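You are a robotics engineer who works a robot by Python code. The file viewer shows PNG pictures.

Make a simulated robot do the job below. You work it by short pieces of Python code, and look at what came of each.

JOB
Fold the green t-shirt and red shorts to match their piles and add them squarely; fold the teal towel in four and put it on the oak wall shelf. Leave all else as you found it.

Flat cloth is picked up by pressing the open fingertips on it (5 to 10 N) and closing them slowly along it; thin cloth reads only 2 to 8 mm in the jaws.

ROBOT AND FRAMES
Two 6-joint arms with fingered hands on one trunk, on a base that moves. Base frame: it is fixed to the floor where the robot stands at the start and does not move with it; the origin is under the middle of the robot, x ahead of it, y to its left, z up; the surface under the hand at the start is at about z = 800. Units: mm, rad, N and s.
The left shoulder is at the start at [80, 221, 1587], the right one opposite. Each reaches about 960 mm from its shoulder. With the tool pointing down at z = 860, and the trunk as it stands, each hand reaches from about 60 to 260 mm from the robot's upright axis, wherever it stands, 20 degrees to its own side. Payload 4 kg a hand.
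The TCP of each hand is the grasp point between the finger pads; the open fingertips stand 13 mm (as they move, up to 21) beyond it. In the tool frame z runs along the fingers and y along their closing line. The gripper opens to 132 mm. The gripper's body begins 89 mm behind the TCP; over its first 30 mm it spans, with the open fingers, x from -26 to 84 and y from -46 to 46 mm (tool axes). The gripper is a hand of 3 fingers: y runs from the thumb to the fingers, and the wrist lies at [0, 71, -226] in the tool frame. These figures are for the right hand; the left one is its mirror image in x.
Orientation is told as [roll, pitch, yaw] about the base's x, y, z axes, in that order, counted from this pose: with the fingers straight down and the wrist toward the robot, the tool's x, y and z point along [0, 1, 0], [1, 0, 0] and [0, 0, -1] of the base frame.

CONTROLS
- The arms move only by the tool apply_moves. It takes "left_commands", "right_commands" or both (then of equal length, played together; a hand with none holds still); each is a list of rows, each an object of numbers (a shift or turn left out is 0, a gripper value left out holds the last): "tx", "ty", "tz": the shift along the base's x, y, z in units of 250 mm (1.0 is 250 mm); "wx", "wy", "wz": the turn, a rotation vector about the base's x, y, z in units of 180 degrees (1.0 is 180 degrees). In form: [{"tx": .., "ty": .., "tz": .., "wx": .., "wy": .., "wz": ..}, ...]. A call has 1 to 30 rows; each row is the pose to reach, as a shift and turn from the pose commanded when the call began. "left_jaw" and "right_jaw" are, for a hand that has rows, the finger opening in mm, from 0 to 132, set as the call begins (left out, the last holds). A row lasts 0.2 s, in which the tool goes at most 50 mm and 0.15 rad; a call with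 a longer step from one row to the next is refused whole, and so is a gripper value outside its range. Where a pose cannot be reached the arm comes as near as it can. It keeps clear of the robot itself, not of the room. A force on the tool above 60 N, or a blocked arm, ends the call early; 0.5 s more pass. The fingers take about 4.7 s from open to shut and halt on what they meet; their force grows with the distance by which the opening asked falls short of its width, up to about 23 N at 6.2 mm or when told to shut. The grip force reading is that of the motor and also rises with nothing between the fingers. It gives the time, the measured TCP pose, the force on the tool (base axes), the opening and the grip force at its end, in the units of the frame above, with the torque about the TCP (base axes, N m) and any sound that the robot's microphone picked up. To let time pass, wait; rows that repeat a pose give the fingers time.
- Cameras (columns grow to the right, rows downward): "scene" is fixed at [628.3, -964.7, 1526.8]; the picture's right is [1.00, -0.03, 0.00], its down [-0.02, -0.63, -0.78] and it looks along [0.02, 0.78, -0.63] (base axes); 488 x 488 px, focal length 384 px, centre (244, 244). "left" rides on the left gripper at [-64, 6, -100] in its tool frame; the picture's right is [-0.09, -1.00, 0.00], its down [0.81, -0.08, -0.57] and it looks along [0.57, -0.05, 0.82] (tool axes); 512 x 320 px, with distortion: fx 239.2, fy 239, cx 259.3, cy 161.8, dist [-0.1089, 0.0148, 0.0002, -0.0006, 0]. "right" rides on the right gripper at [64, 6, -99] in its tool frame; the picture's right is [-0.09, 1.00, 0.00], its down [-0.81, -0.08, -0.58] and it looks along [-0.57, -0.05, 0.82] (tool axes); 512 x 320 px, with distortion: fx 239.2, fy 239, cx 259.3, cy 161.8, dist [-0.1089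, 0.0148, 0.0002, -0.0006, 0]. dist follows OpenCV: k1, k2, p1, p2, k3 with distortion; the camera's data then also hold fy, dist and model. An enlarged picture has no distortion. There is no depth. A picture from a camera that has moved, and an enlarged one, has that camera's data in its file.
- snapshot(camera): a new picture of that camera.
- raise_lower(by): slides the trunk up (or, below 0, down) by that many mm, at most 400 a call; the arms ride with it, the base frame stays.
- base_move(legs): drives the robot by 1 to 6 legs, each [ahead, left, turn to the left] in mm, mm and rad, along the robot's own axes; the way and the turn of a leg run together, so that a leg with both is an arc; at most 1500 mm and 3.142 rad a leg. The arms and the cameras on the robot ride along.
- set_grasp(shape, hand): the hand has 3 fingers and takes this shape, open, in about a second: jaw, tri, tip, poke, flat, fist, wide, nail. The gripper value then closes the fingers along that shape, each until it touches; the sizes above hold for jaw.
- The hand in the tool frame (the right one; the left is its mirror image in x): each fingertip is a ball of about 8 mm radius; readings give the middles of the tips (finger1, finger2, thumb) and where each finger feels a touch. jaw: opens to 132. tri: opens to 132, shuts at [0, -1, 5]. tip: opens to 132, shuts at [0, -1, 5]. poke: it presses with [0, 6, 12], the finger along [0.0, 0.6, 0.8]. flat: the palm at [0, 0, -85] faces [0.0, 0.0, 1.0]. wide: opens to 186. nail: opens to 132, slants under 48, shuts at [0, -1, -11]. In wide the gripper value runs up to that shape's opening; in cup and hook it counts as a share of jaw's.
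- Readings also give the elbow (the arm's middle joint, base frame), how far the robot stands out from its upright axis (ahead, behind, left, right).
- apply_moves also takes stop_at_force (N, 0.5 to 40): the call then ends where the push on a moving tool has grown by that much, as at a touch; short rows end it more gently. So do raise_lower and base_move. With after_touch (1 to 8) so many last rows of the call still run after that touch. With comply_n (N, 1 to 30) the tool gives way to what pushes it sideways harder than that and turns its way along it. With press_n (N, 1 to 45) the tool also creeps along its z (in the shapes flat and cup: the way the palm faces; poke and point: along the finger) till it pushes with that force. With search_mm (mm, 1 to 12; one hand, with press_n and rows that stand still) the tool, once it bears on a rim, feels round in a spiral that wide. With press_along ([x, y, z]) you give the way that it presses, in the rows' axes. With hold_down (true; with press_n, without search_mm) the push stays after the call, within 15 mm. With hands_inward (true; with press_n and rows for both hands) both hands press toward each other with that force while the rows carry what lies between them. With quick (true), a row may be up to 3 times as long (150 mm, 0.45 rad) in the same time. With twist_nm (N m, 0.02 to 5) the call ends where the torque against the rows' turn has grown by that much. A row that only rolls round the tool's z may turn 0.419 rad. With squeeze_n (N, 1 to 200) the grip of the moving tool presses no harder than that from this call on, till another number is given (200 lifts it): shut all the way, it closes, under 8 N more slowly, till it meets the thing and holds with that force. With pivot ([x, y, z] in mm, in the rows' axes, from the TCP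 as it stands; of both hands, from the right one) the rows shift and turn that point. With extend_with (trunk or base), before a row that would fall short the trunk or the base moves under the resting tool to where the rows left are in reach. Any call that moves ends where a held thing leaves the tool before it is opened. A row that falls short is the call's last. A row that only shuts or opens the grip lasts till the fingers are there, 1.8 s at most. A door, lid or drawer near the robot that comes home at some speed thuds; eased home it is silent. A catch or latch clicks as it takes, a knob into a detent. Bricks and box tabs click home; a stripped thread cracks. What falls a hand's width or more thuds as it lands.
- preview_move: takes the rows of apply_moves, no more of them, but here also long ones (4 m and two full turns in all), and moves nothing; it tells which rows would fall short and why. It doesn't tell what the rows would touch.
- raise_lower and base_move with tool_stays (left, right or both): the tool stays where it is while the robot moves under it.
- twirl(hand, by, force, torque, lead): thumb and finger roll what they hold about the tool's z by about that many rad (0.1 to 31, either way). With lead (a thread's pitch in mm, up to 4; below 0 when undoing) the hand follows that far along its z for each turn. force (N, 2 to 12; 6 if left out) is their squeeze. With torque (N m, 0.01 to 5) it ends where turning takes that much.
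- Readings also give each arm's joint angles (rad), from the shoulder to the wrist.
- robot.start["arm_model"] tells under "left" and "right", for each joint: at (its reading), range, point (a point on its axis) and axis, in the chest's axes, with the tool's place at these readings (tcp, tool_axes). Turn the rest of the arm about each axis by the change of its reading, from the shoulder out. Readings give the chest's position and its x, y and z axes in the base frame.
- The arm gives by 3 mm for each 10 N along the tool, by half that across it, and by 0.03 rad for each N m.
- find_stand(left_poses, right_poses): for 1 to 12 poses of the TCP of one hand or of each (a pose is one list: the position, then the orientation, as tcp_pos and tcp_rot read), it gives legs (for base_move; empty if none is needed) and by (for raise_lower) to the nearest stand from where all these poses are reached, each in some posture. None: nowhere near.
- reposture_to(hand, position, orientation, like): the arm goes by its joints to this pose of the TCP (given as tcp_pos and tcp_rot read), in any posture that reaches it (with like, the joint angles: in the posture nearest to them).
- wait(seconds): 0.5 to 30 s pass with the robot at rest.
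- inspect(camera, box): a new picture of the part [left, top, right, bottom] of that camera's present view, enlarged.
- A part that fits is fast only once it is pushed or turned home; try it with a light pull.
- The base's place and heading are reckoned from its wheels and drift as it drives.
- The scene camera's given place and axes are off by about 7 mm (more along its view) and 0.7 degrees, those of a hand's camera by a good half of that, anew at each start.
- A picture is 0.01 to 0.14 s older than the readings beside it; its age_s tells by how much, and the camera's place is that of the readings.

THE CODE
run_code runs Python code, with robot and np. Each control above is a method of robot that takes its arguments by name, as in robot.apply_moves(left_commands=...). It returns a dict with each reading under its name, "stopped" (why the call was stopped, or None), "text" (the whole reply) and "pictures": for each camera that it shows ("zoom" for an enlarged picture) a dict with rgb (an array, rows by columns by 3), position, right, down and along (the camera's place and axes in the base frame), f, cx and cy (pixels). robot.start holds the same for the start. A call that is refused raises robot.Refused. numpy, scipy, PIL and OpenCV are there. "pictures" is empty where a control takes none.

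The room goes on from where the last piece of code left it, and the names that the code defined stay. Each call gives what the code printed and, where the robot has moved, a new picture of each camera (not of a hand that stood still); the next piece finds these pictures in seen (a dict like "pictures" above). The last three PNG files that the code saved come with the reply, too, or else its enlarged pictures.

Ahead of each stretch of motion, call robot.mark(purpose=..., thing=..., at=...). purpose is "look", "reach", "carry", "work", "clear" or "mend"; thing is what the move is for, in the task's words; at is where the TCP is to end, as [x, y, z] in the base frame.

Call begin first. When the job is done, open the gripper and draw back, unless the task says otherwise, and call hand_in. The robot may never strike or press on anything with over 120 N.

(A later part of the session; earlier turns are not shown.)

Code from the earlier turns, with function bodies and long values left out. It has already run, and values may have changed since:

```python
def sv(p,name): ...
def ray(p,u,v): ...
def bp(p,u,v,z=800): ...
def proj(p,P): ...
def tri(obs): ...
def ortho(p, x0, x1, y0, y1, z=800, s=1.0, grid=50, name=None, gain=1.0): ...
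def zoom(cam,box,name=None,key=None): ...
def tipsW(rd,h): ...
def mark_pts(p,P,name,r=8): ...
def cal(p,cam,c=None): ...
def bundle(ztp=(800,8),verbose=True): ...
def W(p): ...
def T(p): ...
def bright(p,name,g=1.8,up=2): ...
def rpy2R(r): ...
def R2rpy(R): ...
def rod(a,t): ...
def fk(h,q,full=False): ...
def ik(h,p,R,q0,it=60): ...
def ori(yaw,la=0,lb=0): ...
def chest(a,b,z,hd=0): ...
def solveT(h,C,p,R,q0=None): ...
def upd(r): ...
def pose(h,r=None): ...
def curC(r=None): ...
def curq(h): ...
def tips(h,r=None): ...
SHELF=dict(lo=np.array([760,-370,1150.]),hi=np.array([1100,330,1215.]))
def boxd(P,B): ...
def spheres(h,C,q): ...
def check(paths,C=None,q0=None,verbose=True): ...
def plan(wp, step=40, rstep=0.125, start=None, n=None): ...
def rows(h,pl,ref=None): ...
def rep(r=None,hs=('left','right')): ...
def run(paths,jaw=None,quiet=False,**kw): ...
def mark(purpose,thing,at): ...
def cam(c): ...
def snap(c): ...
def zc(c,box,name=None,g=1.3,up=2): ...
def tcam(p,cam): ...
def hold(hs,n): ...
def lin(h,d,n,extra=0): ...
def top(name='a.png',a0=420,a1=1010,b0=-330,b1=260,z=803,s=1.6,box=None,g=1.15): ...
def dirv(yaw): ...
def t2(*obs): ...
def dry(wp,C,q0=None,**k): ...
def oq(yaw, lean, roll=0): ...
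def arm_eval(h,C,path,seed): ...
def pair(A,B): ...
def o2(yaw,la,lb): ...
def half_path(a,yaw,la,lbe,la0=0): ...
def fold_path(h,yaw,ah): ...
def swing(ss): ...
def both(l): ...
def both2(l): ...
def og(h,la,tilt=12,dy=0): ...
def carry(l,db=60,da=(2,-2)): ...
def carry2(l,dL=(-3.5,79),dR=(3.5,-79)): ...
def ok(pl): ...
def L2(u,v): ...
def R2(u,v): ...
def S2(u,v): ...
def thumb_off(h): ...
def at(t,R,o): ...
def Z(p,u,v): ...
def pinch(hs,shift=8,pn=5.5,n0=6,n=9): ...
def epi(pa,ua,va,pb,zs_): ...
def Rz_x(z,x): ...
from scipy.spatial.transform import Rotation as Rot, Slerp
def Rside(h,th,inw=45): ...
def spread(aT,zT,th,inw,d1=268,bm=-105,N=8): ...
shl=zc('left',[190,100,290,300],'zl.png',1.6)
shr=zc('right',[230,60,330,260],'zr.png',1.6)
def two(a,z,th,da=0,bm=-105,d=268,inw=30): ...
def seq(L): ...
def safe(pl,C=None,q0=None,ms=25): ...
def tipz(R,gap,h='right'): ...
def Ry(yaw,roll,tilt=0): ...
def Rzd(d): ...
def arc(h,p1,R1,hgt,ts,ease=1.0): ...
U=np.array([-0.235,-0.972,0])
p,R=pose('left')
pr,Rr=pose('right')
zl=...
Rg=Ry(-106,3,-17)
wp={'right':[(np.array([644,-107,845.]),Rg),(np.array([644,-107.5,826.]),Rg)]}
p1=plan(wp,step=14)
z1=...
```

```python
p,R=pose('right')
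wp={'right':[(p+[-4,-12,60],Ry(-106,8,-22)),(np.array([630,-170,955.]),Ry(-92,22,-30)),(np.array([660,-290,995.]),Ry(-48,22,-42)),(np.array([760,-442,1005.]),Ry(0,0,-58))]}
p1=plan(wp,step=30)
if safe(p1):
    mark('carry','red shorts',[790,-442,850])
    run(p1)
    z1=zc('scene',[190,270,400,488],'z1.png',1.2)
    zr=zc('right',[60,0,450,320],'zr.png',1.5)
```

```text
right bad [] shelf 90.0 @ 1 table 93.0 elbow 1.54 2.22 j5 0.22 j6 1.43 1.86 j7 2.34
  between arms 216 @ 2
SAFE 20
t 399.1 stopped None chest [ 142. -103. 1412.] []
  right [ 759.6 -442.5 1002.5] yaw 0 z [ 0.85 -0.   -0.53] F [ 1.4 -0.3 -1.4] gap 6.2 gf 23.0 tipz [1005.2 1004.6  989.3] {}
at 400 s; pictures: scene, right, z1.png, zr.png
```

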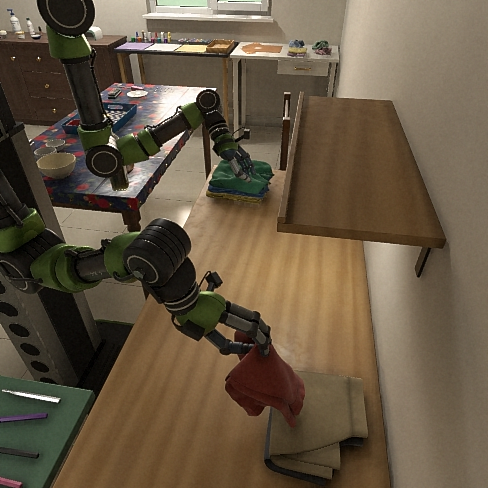

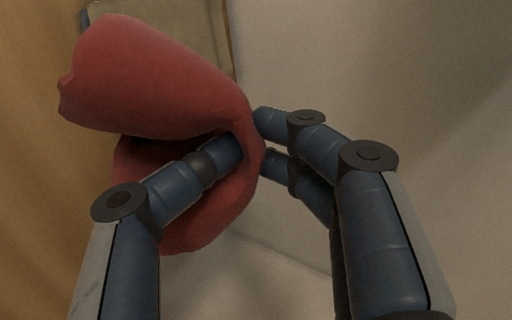

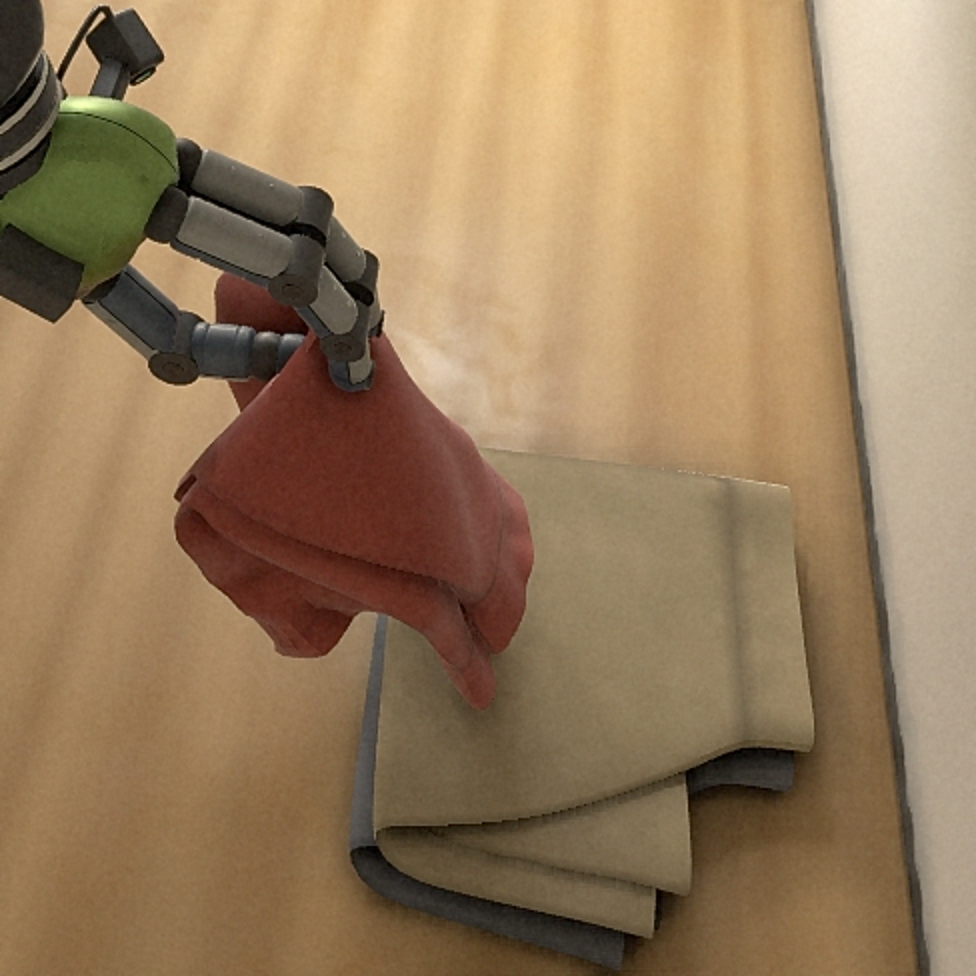

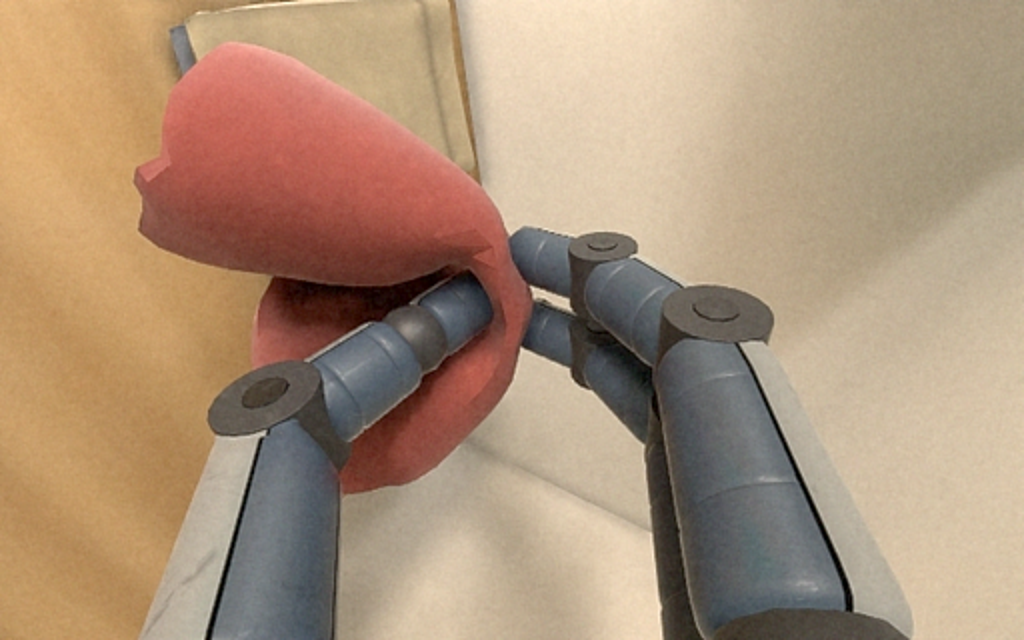

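```python
p,R=pose('right')
for up in (80,130,170):
    C=chest(142,-103,1412+up,0)
    wp={'right':[(np.array([720,-442,1010.]),Ry(0,0,-40)),(np.array([670,-442,1010.]),Ry(0,0,-12))]}
    p1=plan(wp,step=20); print(up); check(p1,C)
print('waist tips',[np.round(bp(z1,483/2,710/2,z)).tolist() for z in (840,855,870,885)])
print('leg',[np.round(bp(z1,300/2,657/2,z)).tolist() for z in (860,880,900,920)])
print('corner-b',[np.round(bp(z1,178/2,495/2,z)).tolist() for z in (900,920,940,960)])
print('corner+b',tri([Z(z1,220,280),Z(zr,225,45)]))
```

```text
80
right bad [(3, np.float64(0.17)), (4, np.float64(0.35)), (5, np.float64(0.53)), (6, np.float64(0.7)), (7, np.float64(0.78))] shelf 33.0 @ 7 table 221.0 elbow 1.73 1.82 j5 0.19 j6 1.66 1.96 j7 0.37
  between arms 318 @ 0
130
right bad [(4, np.float64(0.13)), (5, np.float64(0.29)), (6, np.float64(0.45)), (7, np.float64(0.52))] shelf 38.0 @ 7 table 221.0 elbow 1.57 1.7 j5 0.16 j6 1.52 1.96 j7 0.33
  between arms 315 @ 0
170
right bad [(5, np.float64(0.12)), (6, np.float64(0.26)), (7, np.float64(0.33))] shelf 34.0 @ 7 table 221.0 elbow 1.44 1.6 j5 0.14 j6 1.4 1.96 j7 0.3
  between arms 315 @ 0
waist tips [[827.0, -487.0, 840.0], [826.0, -494.0, 855.0], [826.0, -502.0, 870.0], [825.0, -509.0, 885.0]]
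leg [[753.0, -487.0, 860.0], [754.0, -497.0, 880.0], [756.0, -508.0, 900.0], [757.0, -518.0, 920.0]]
corner-b [[697.0, -449.0, 900.0], [700.0, -461.0, 920.0], [703.0, -473.0, 940.0], [706.0, -485.0, 960.0]]
corner+b (array([ 713.4, -382.5,  969.9]), [12.9, 12.9])
at 400 s; pictures: none, as the robot has not moved
```

```python
wp={'right':[(np.array([830,-455,1012.]),Ry(0,0,-62)),(np.array([900,-462,1008.]),Ry(0,0,-64)),(np.array([900,-462,982.]),Ry(0,0,-62)),(np.array([880,-455,950.]),Ry(0,0,-58)),(np.array([852,-445,915.]),Ry(0,0,-54))]}
p1=plan(wp,step=20)
if safe(p1):
    run(p1)
    z1=zc('scene',[235,320,403,488],'z1.png',1.2)
    zr=zc('right',[20,0,400,320],'zr.png',1.5)
```

```text
right bad [] shelf 25.0 @ 8 table 131.0 elbow 1.4 1.92 j5 0.11 j6 1.49 1.78 j7 0.27
  between arms 331 @ 0
SAFE 15
t 403.8 stopped None chest [ 142. -103. 1412.] []
  right [ 851.3 -443.5  914.9] yaw 0 z [ 0.81 -0.   -0.59] F [ 1.5 -0.4 -0.1] gap 6.2 gf 23.0 tipz [916.8 916.5 903.1] {}
at 404 s; pictures: scene, right, z1.png, zr.png
```

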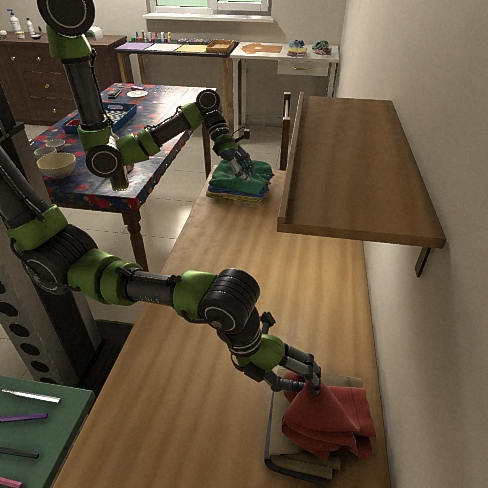

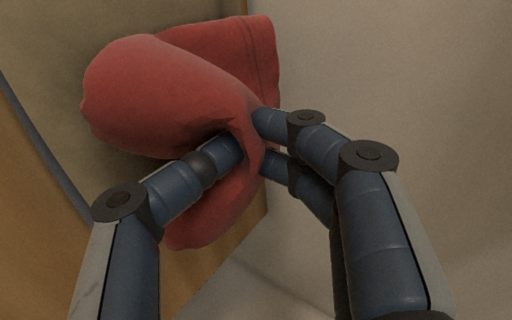

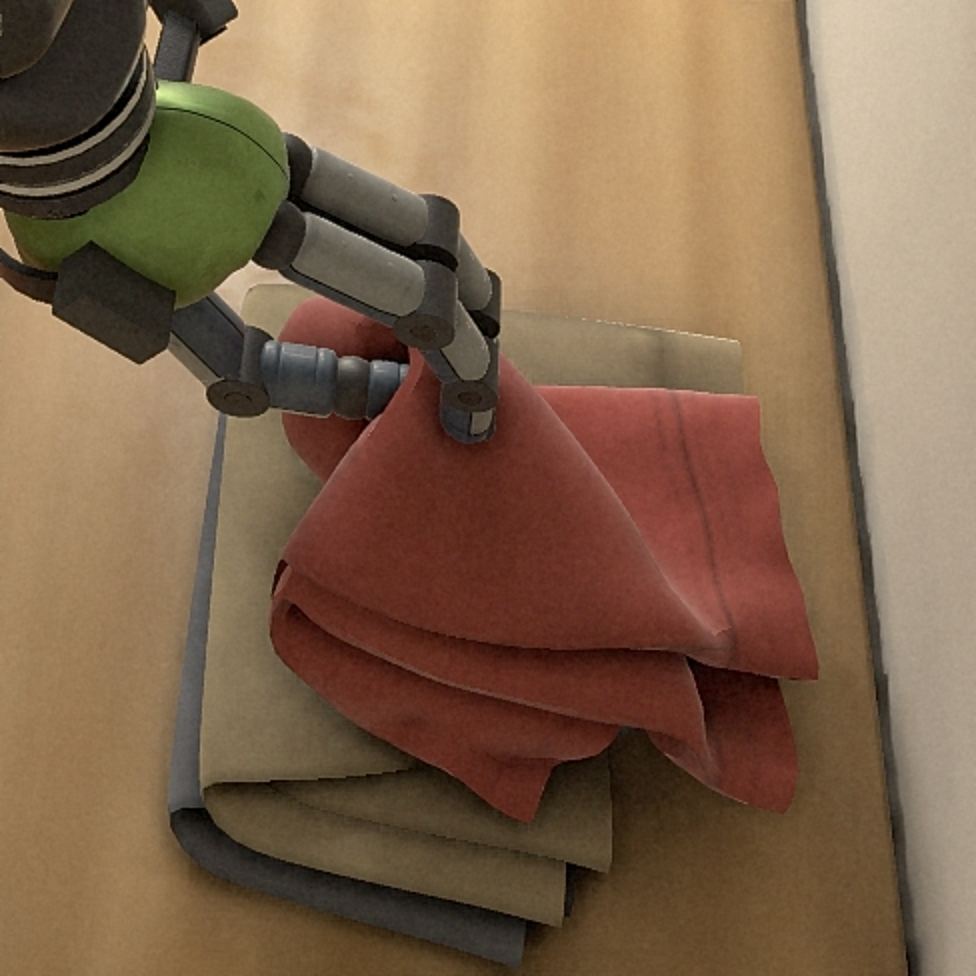

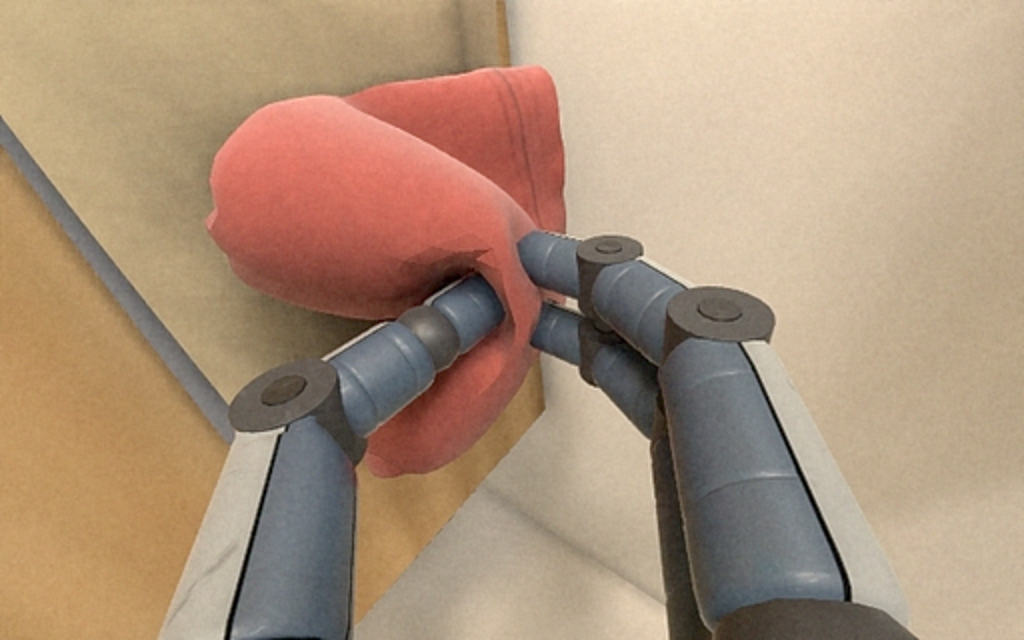

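```python
wp={'right':[(np.array([832,-432,905.]),Ry(0,0,-42)),(np.array([815,-428,888.]),Ry(0,0,-28))]}
p1=plan(wp,step=10)
if safe(p1,ms=15):
    run(p1)
    z1=zc('scene',[235,320,403,488],'z1.png',1.2)
    zr=zc('right',[20,0,400,320],'zr.png',1.5)
```

```text
right bad [] shelf 2.0 @ 5 table 133.0 elbow 1.21 1.43 j5 0.05 j6 1.58 1.93 j7 0.23
  between arms 336 @ 0
NOT SAFE 7
at 404 s; pictures: scene
```

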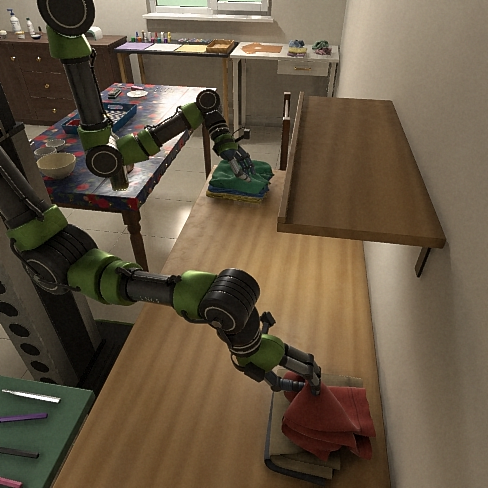

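```python
zs=zc('scene',[260,195,320,255],'zs.png',1.3)
zs2=zc('scene',[275,75,335,135],'zs2.png',1.3)
print(SHELF)
```

```text
{'lo': array([ 762., -370., 1168.]), 'hi': array([1100.,  330., 1215.])}
at 404 s; pictures: zs.png, zs2.png
```

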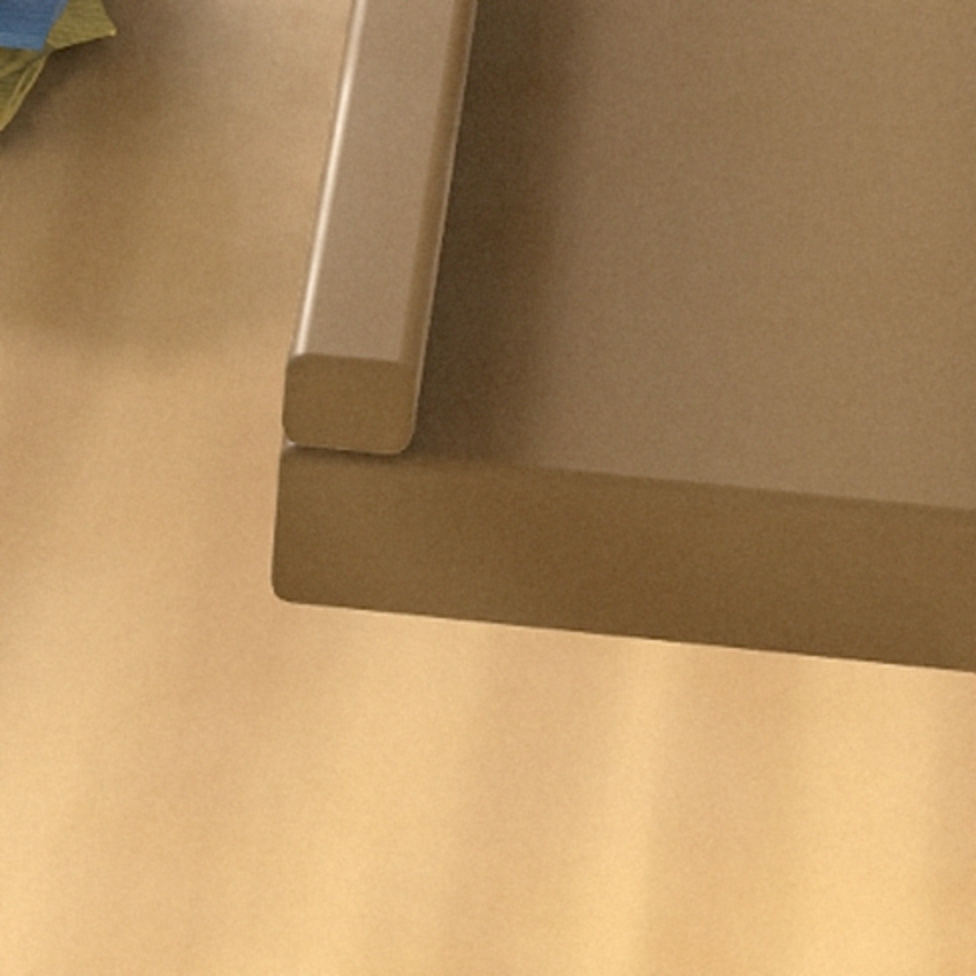

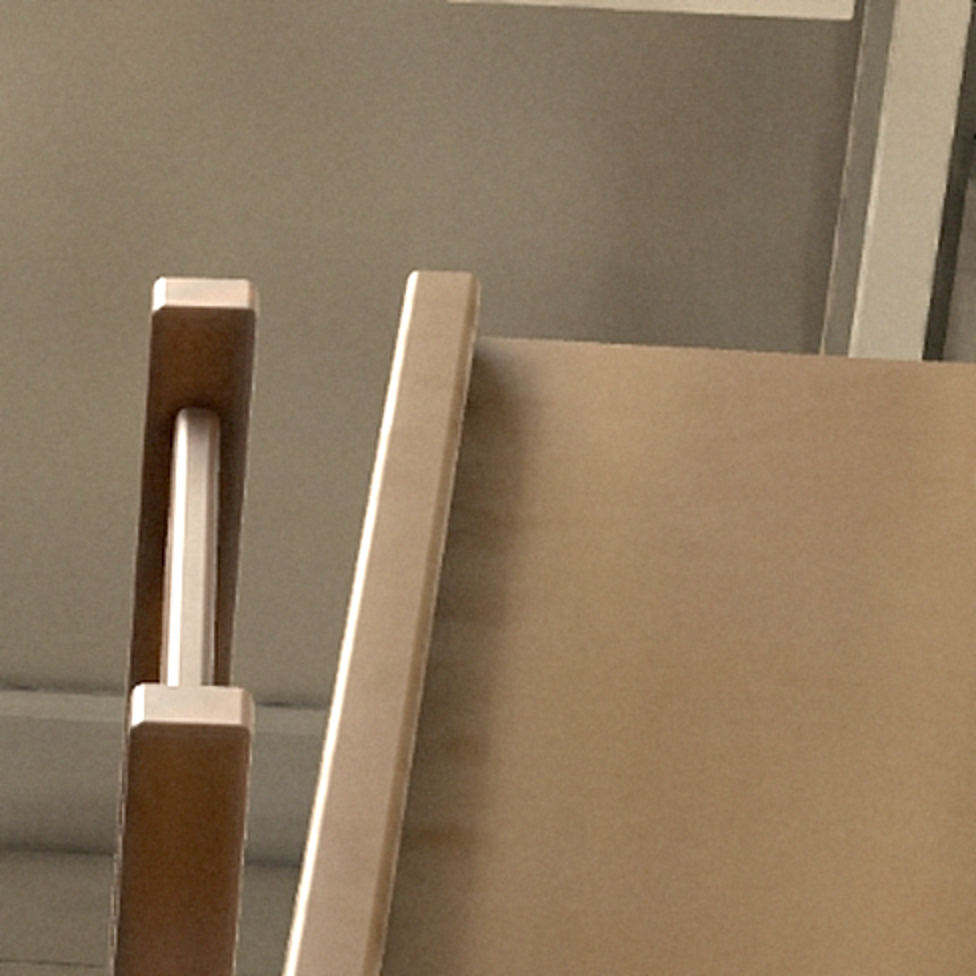

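```python
print('R bottom',tri([Z(zs,270,600),Z(shr,511,542)]))
print('R board top',tri([Z(zs,280,445),Z(shr,550,543)]))
print('R lip top',tri([Z(zs,286,352),Z(shr,573,545)]))
print('L lip top',tri([Z(zs2,408,270),Z(shl,452,580)]))
print('L bottom ray',[np.round(bp(shl,512/2,577/2,z)).tolist() for z in (1170,1175,1180)])
```

```text
R bottom (array([ 766.7, -362.9, 1180.6]), [0.2, 0.2])
R board top (array([ 766.8, -363. , 1198.4]), [0.1, 0.1])
R lip top (array([ 766.8, -363.5, 1208.7]), [0.3, 0.3])
L lip top (array([ 768.9,  232.8, 1208.5]), [2.0, 2.0])
L bottom ray [[826.0, 273.0, 1170.0], [802.0, 257.0, 1175.0], [778.0, 241.0, 1180.0]]
at 404 s; pictures: none, as the robot has not moved
```

```python
SHELF['lo'][:]=[765,-365,1179]; SHELF['hi'][:]=[1100,236,1211]
wp={'right':[(np.array([832,-434,900.]),Ry(0,0,-45)),(np.array([815,-432,882.]),Ry(0,0,-32))]}
p1=plan(wp,step=10)
if safe(p1,ms=15):
    run(p1)
    z1=zc('scene',[235,320,403,488],'z1.png',1.2)
    zr=zc('right',[20,0,400,320],'zr.png',1.5)
```

```text
right bad [] shelf 24.0 @ 6 table 127.0 elbow 1.26 1.43 j5 0.05 j6 1.57 1.86 j7 0.23
  between arms 336 @ 1
SAFE 7
t 405.7 stopped None chest [ 142. -103. 1412.] []
  right [ 816.1 -432.5  882.3] yaw 0 z [ 0.53 -0.   -0.85] F [ 1.5 -0.2  0.3] gap 6.2 gf 23.1 tipz [881.2 881.1 872.8] {}
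at 406 s; pictures: scene, right, z1.png, zr.png
```

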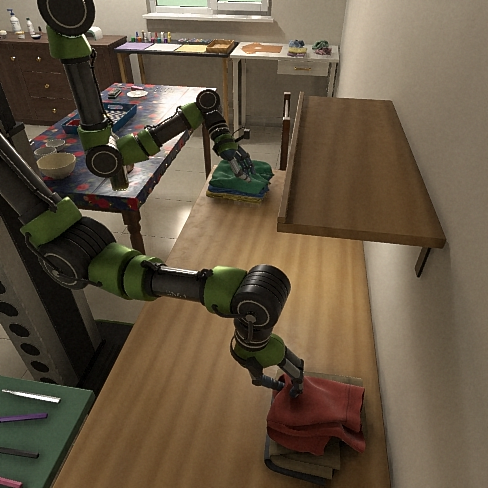

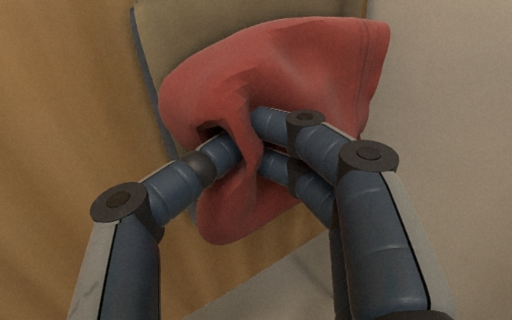

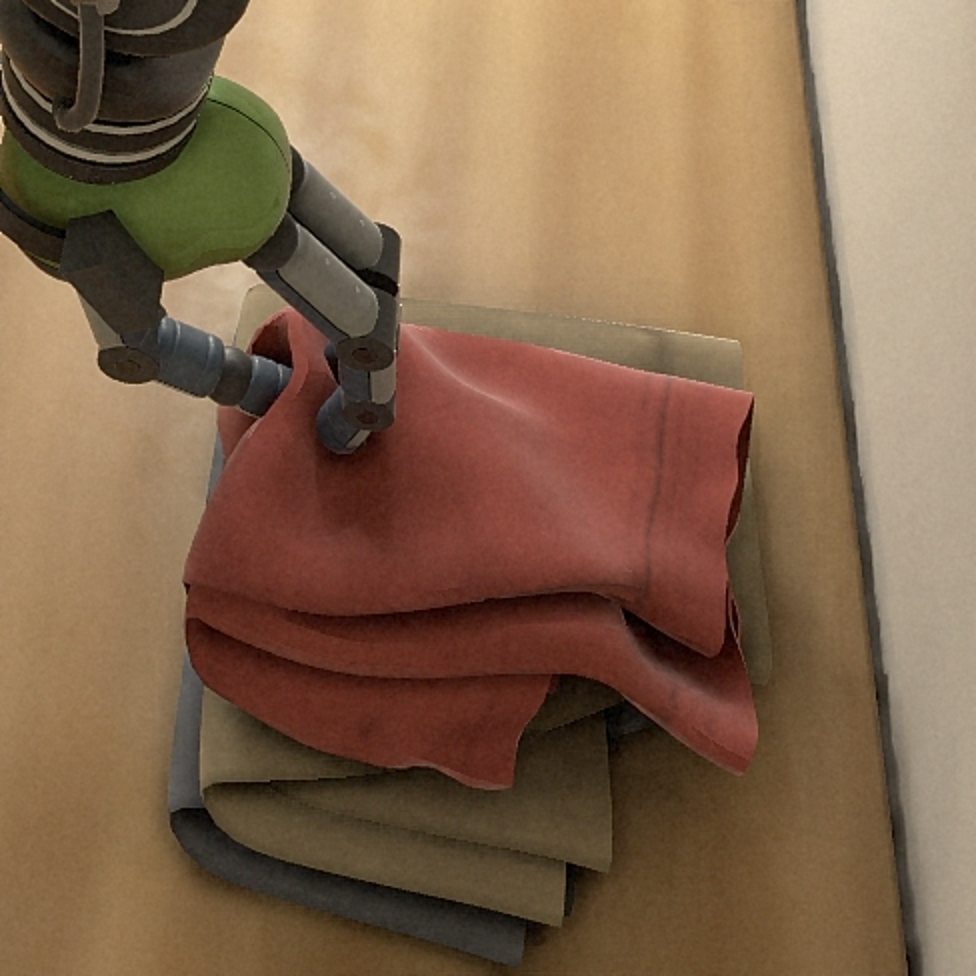

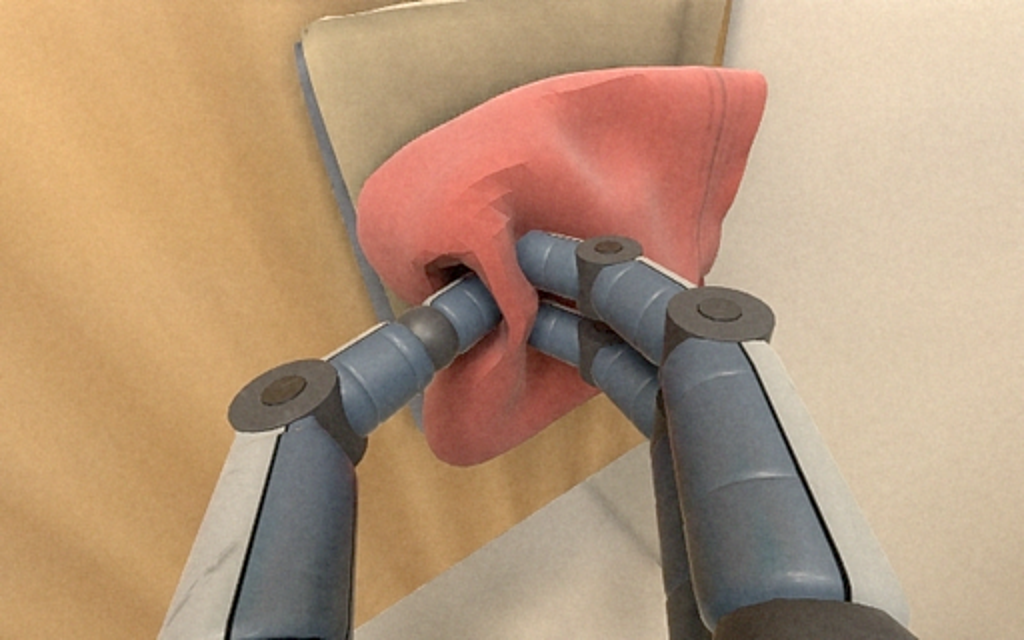

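```python
def Rxd(d): return Rot.from_euler('x',d,degrees=True).as_matrix()
RLg=Rzd(-25)@Rside('left',62,38); print(np.round(RLg,2))
wp={'right':[(np.array([816,-436,900.]),Rxd(15)@Ry(0,0,-38)),(np.array([812,-440,918.]),Rxd(35)@Ry(0,0,-42))],
    'left':[(np.array([660,0,940.]),ori(50,45,-12)),(np.array([745,-290,915.]),RLg)]}
p1=plan(wp,step=35)
if safe(p1,ms=15):
    mark('mend','red shorts fold corner',[745,-290,915])
    run(p1,jaw={'left':44})
    z1=zc('scene',[215,290,403,488],'z1.png',1.2)
    zr=zc('right',[20,0,400,320],'zr.png',1.5)
    zl=zc('left',[130,0,430,260],'zl.png',1.5)
```

```text
[[ 0.83  0.43  0.37]
 [ 0.48 -0.2  -0.85]
 [-0.29  0.88 -0.37]]
right bad [] shelf 27.0 @ 0 table 128.0 elbow 1.2 1.3 j5 0.59 j6 1.86 1.88 j7 0.32
left bad [] shelf 67.0 @ 20 table 106.0 elbow 1.2 2.13 j5 0.81 j6 1.37 1.74 j7 1.08
  between arms 138 @ 20
SAFE 21
t 411.2 stopped None chest [ 143. -105. 1412.] []
  right [ 811.8 -441.1  917.6] yaw -27 z [ 0.67  0.43 -0.61] F [ 2.  -0.8 -0.6] gap 6.2 gf 23.5 tipz [924.4 910.6 908.7] {}
  left [ 744.5 -291.   914.9] yaw -25 z [ 0.37 -0.85 -0.37] F [ 0.7 -0.8  2.5] gap 44.0 gf 0.1 tipz [943.3 935.6 886.3] {}
at 411 s; pictures: scene, right, left, z1.png, zr.png, zl.png
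```

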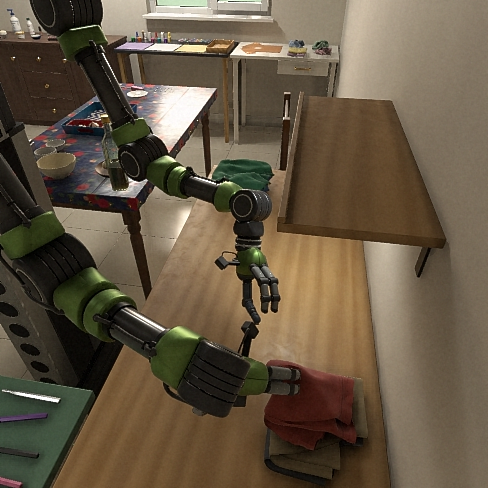

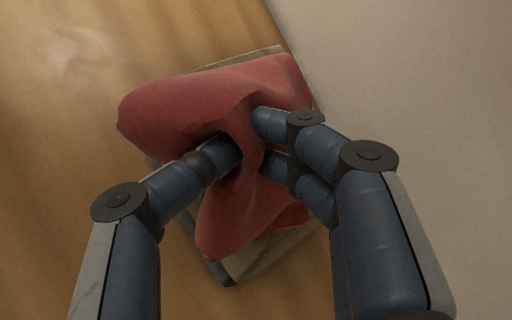

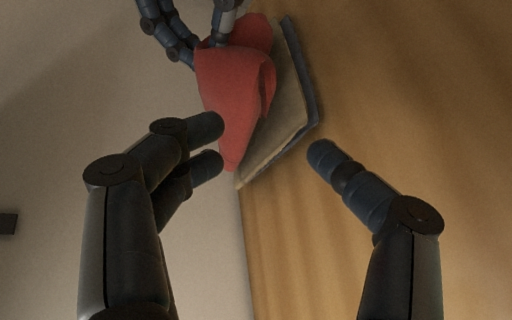

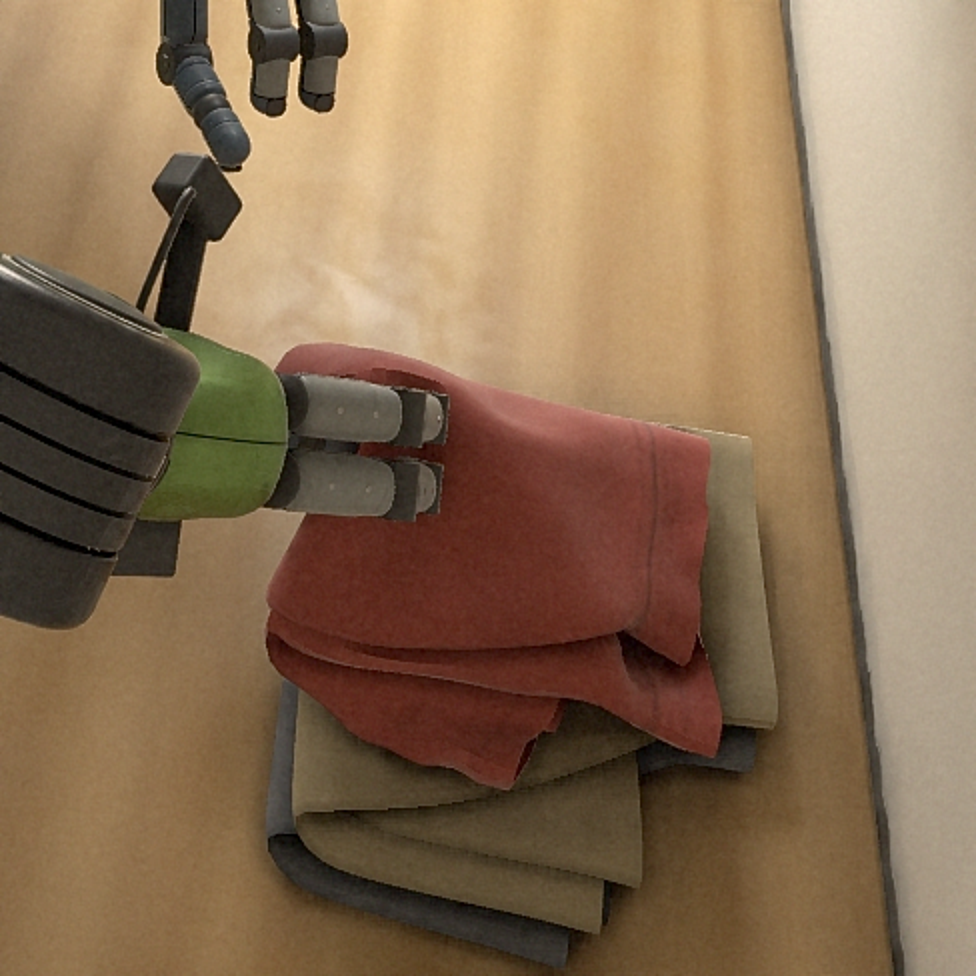

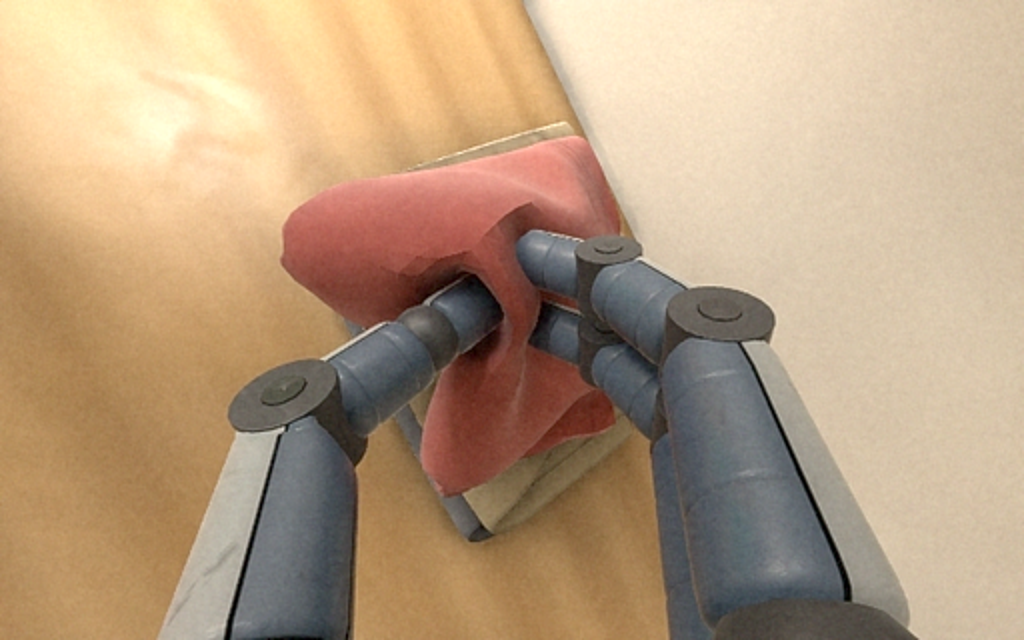

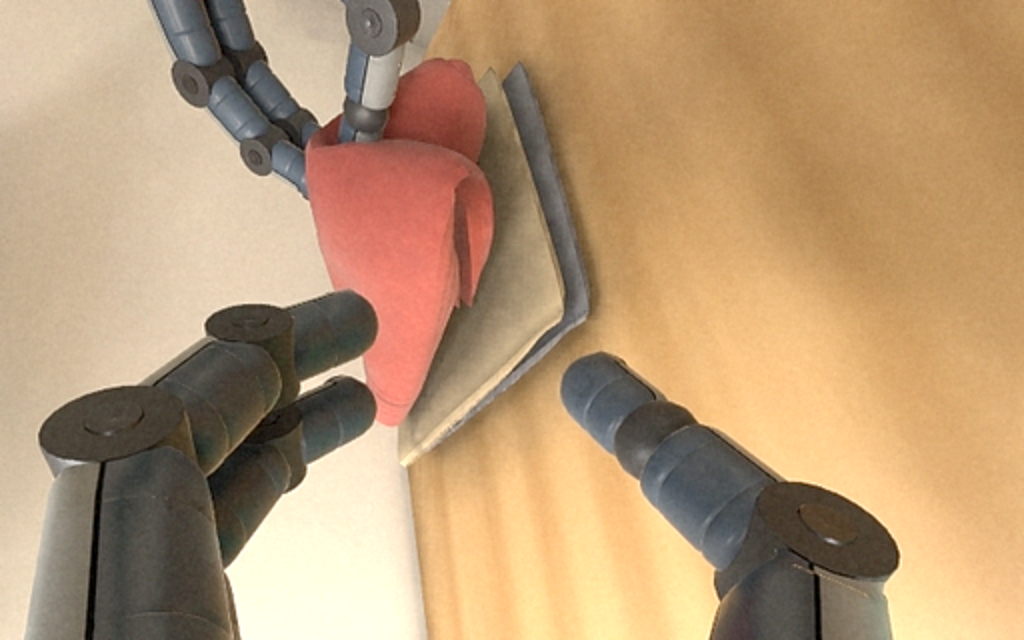

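```python
print('corner',tri([Z(zl,463,180),Z(zr,282,258)]))
print('corner2',tri([Z(zl,455,190),Z(zr,284,230)]))
print('-b corner',tri([Z(zl,452,60),Z(zr,447,495),Z(z1,268,640)]))
print('waist +b',tri([Z(zl,388,425),Z(zr,583,138),Z(z1,710,437)]))
print('pile far +b',tri([Z(zl,403,466),Z(zr,566,123),Z(z1,752,438)]))
print('pile near -b top',tri([Z(zl,490,68),Z(z1,294,815)]),'grey',tri([Z(zl,520,63),Z(z1,268,838),Z(zr,475,540)]))
print('pile near +b',[np.round(bp(zl,565/2,315/2,z)).tolist() for z in (820,826,832)])
print('leg inner hem',[np.round(bp(zl,470/2,305/2,z)).tolist() for z in (835,845,855)])
```

```text
corner (array([ 765.6, -394. ,  884.1]), [2.3, 2.3])
corner2 (array([ 768.2, -388.4,  887.8]), [1.0, 1.0])
-b corner (array([ 775.5, -491. ,  865.6]), [3.0, 0.9, 2.2])
waist +b (array([ 939.1, -371.8,  845.2]), [2.7, 3.6, 1.8])
pile far +b (array([ 959.8, -352.6,  823.5]), [1.0, 0.4, 1.3])
pile near -b top (array([ 791. , -531.8,  825.2]), [2.1, 2.1]) grey (array([ 783.4, -536.5,  810.5]), [2.8, 2.8, 2.8])
pile near +b [[794.0, -364.0, 820.0], [789.0, -359.0, 826.0], [784.0, -355.0, 832.0]]
leg inner hem [[841.0, -398.0, 835.0], [828.0, -387.0, 845.0], [815.0, -376.0, 855.0]]
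at 411 s; pictures: none, as the robot has not moved
```

```python
RLg2=Rz_x([0.58,-0.75,-0.32],[0.75,0.65,-0.2]); print(np.round(RLg2,2),tipz(RLg2,44))
cn=np.array([767,-391,882.]); zt=RLg2[:,2]
tg=cn+np.array([11,-11,0.])
wp={'left':[(tg-zt*45+[0,0,-8],RLg2),(tg,RLg2)]}
p1=plan(wp,step=16)
if safe(p1,ms=15):
    mark('mend','red shorts fold corner',list(tg))
    run(p1,stop_at_force=None) if False else run(p1)
    zl=zc('left',[150,20,390,240],'zl.png',1.6)
    zr=zc('right',[20,0,400,320],'zr.png',1.5)
```

```text
[[ 0.73  0.35  0.58]
 [ 0.65 -0.12 -0.75]
 [-0.19  0.93 -0.32]] [ 23.9  28.6 -30. ]
left bad [] shelf 74.0 @ 0 table 68.0 elbow 0.7 1.2 j5 0.48 j6 0.85 1.33 j7 0.52
  between arms 32 @ 9
NOT SAFE 10
at 411 s; pictures: scene
```

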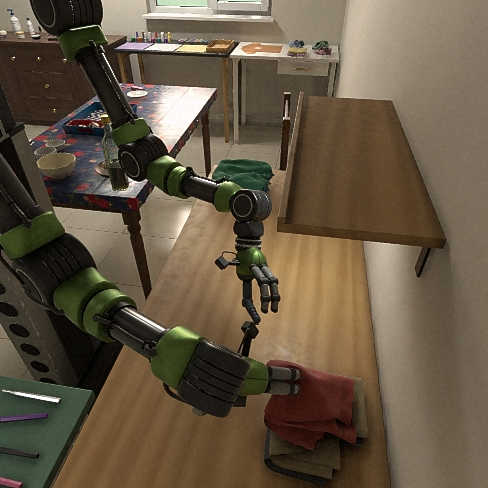

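```python
pr,Rr=pose('right')
Lp={'cam':[-70,6,-105],'camtop':[-95,6,-110],'f':[-12,30,5],'fk':[-12,62,-35],'th':[0,-31,4],'thk':[0,-65,-42],'palm':[0,0,-110]}
Rp={'cam':[70,6,-105],'camtop':[95,6,-110],'f':[12,10,5],'fk':[12,42,-35],'th':[0,-13,4],'thm':[0,-28,-18],'thk':[0,-45,-42],'palm':[0,0,-110]}
dd=sorted((round(float(np.linalg.norm(tg+RLg2@np.array(a)-pr-Rr@np.array(b)))),k,m) for k,a in Lp.items() for m,b in Rp.items()); print(dd[:6])
if dd[0][0]>=28:
    mark('mend','red shorts fold corner',list(tg))
    run({'left':p1['left'][:6]},quiet=True)
    run(plan({'left':[(tg,RLg2)]},step=10),stop_at_force=4)
    zl=zc('left',[150,20,390,240],'zl.png',1.6)
    zr=zc('right',[20,0,400,320],'zr.png',1.5)
```

```text
[(21, 'f', 'thm'), (28, 'f', 'th'), (42, 'f', 'thk'), (46, 'f', 'f'), (62, 'fk', 'thm'), (65, 'fk', 'thk')]
at 411 s; pictures: none, as the robot has not moved
```

```python
tg=np.array([782,-395,878.])
dd=sorted((round(float(np.linalg.norm(tg+RLg2@np.array(a)-pr-Rr@np.array(b)))),k,m) for k,a in Lp.items() for m,b in Rp.items()); print(dd[:4])
if dd[0][0]>=27:
    mark('mend','red shorts fold corner',list(tg))
    run(plan({'left':[(tg-zt*42+[0,0,-8],RLg2)]},step=18),quiet=True)
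    run(plan({'left':[(tg,RLg2)]},step=10),stop_at_force=4)
    zl=zc('left',[150,20,390,240],'zl.png',1.6)
    zr=zc('right',[20,0,400,320],'zr.png',1.5)
```

```text
[(30, 'f', 'th'), (30, 'f', 'thm'), (47, 'f', 'f'), (50, 'f', 'thk')]
t 415.2 stopped None chest [ 143. -106. 1412.] []
  left [ 781.6 -394.9  877.7] yaw -20 z [ 0.58 -0.75 -0.32] F [-0.2  0.3  1.8] gap 44.0 gf 0.1 tipz [905.1 901.2 847.8] {}
at 415 s; pictures: scene, left, zl.png, zr.png
```

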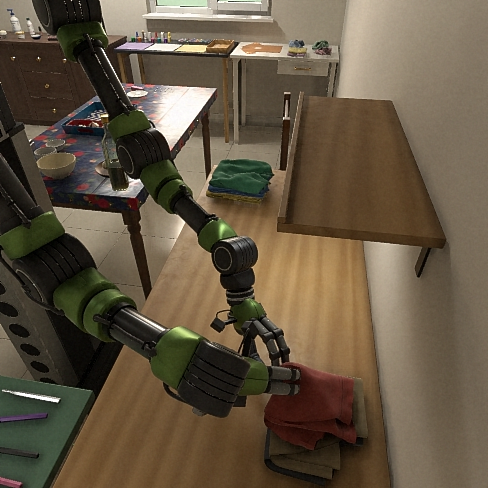

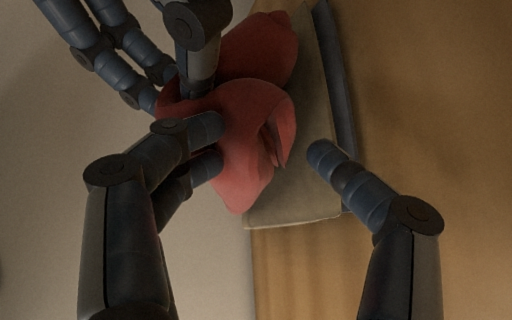

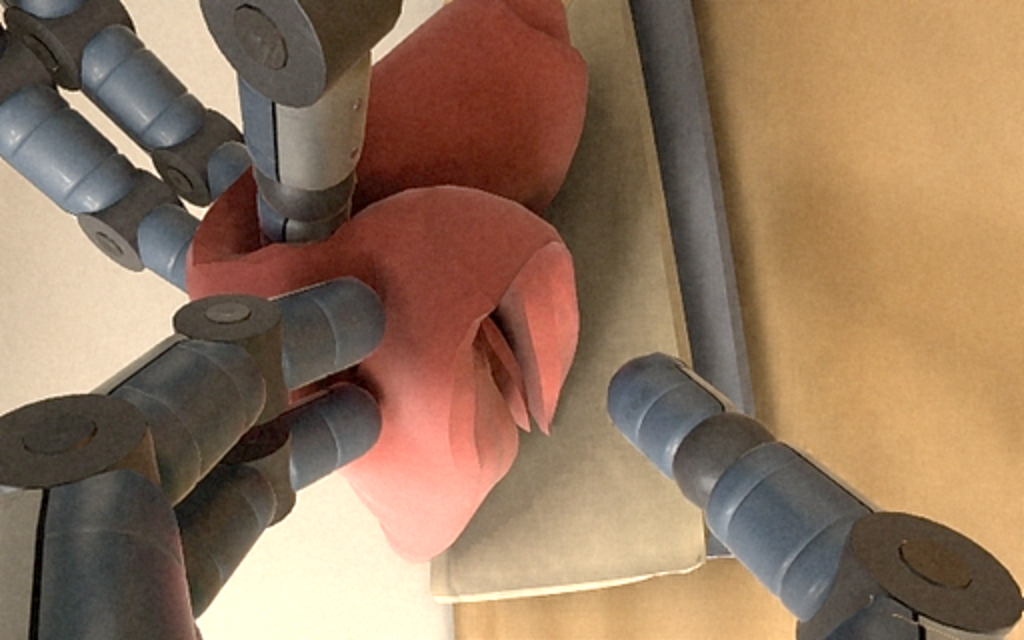

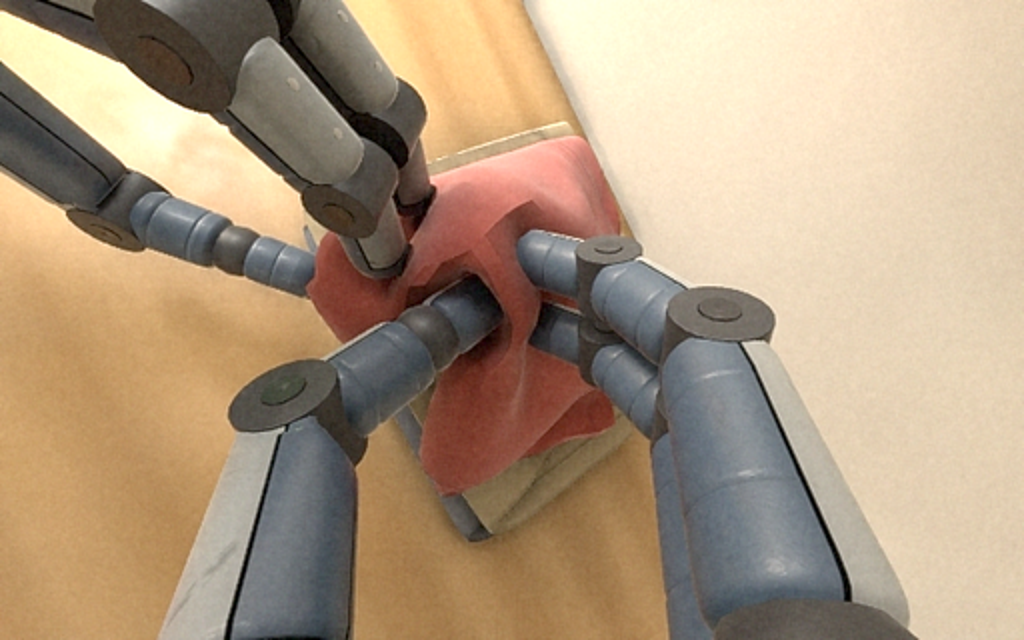

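```python
p,R=pose('left')
d=R[:,1]*10+R[:,2]*9
pl={'left':[(p+R[:,2]*9*min(1,(i+1)/2)+R[:,1]*10*min(1,(i+1)/7),R) for i in range(10)]}
run(pl,jaw={'left':0})
p,R=pose('left'); print(np.round([R.T@(t-p) for t in np.array(tips('left'))],1).tolist())
zl=zc('left',[150,20,390,240],'zl.png',1.6)
zr=zc('right',[20,0,400,320],'zr.png',1.5)
```

```text
t 418.1 stopped None chest [ 143. -105. 1412.] []
  left [ 790.6 -403.4  884.7] yaw -20 z [ 0.58 -0.75 -0.32] F [ 0.7 -0.6  2.3] gap 0.0 gf 23.1 tipz [890.8 886.  875.5] {}
[[-12.4, 6.2, 6.2], [11.9, 5.9, 6.0], [0.4, -8.1, 5.0]]
at 419 s; pictures: scene, left, zl.png, zr.png
```

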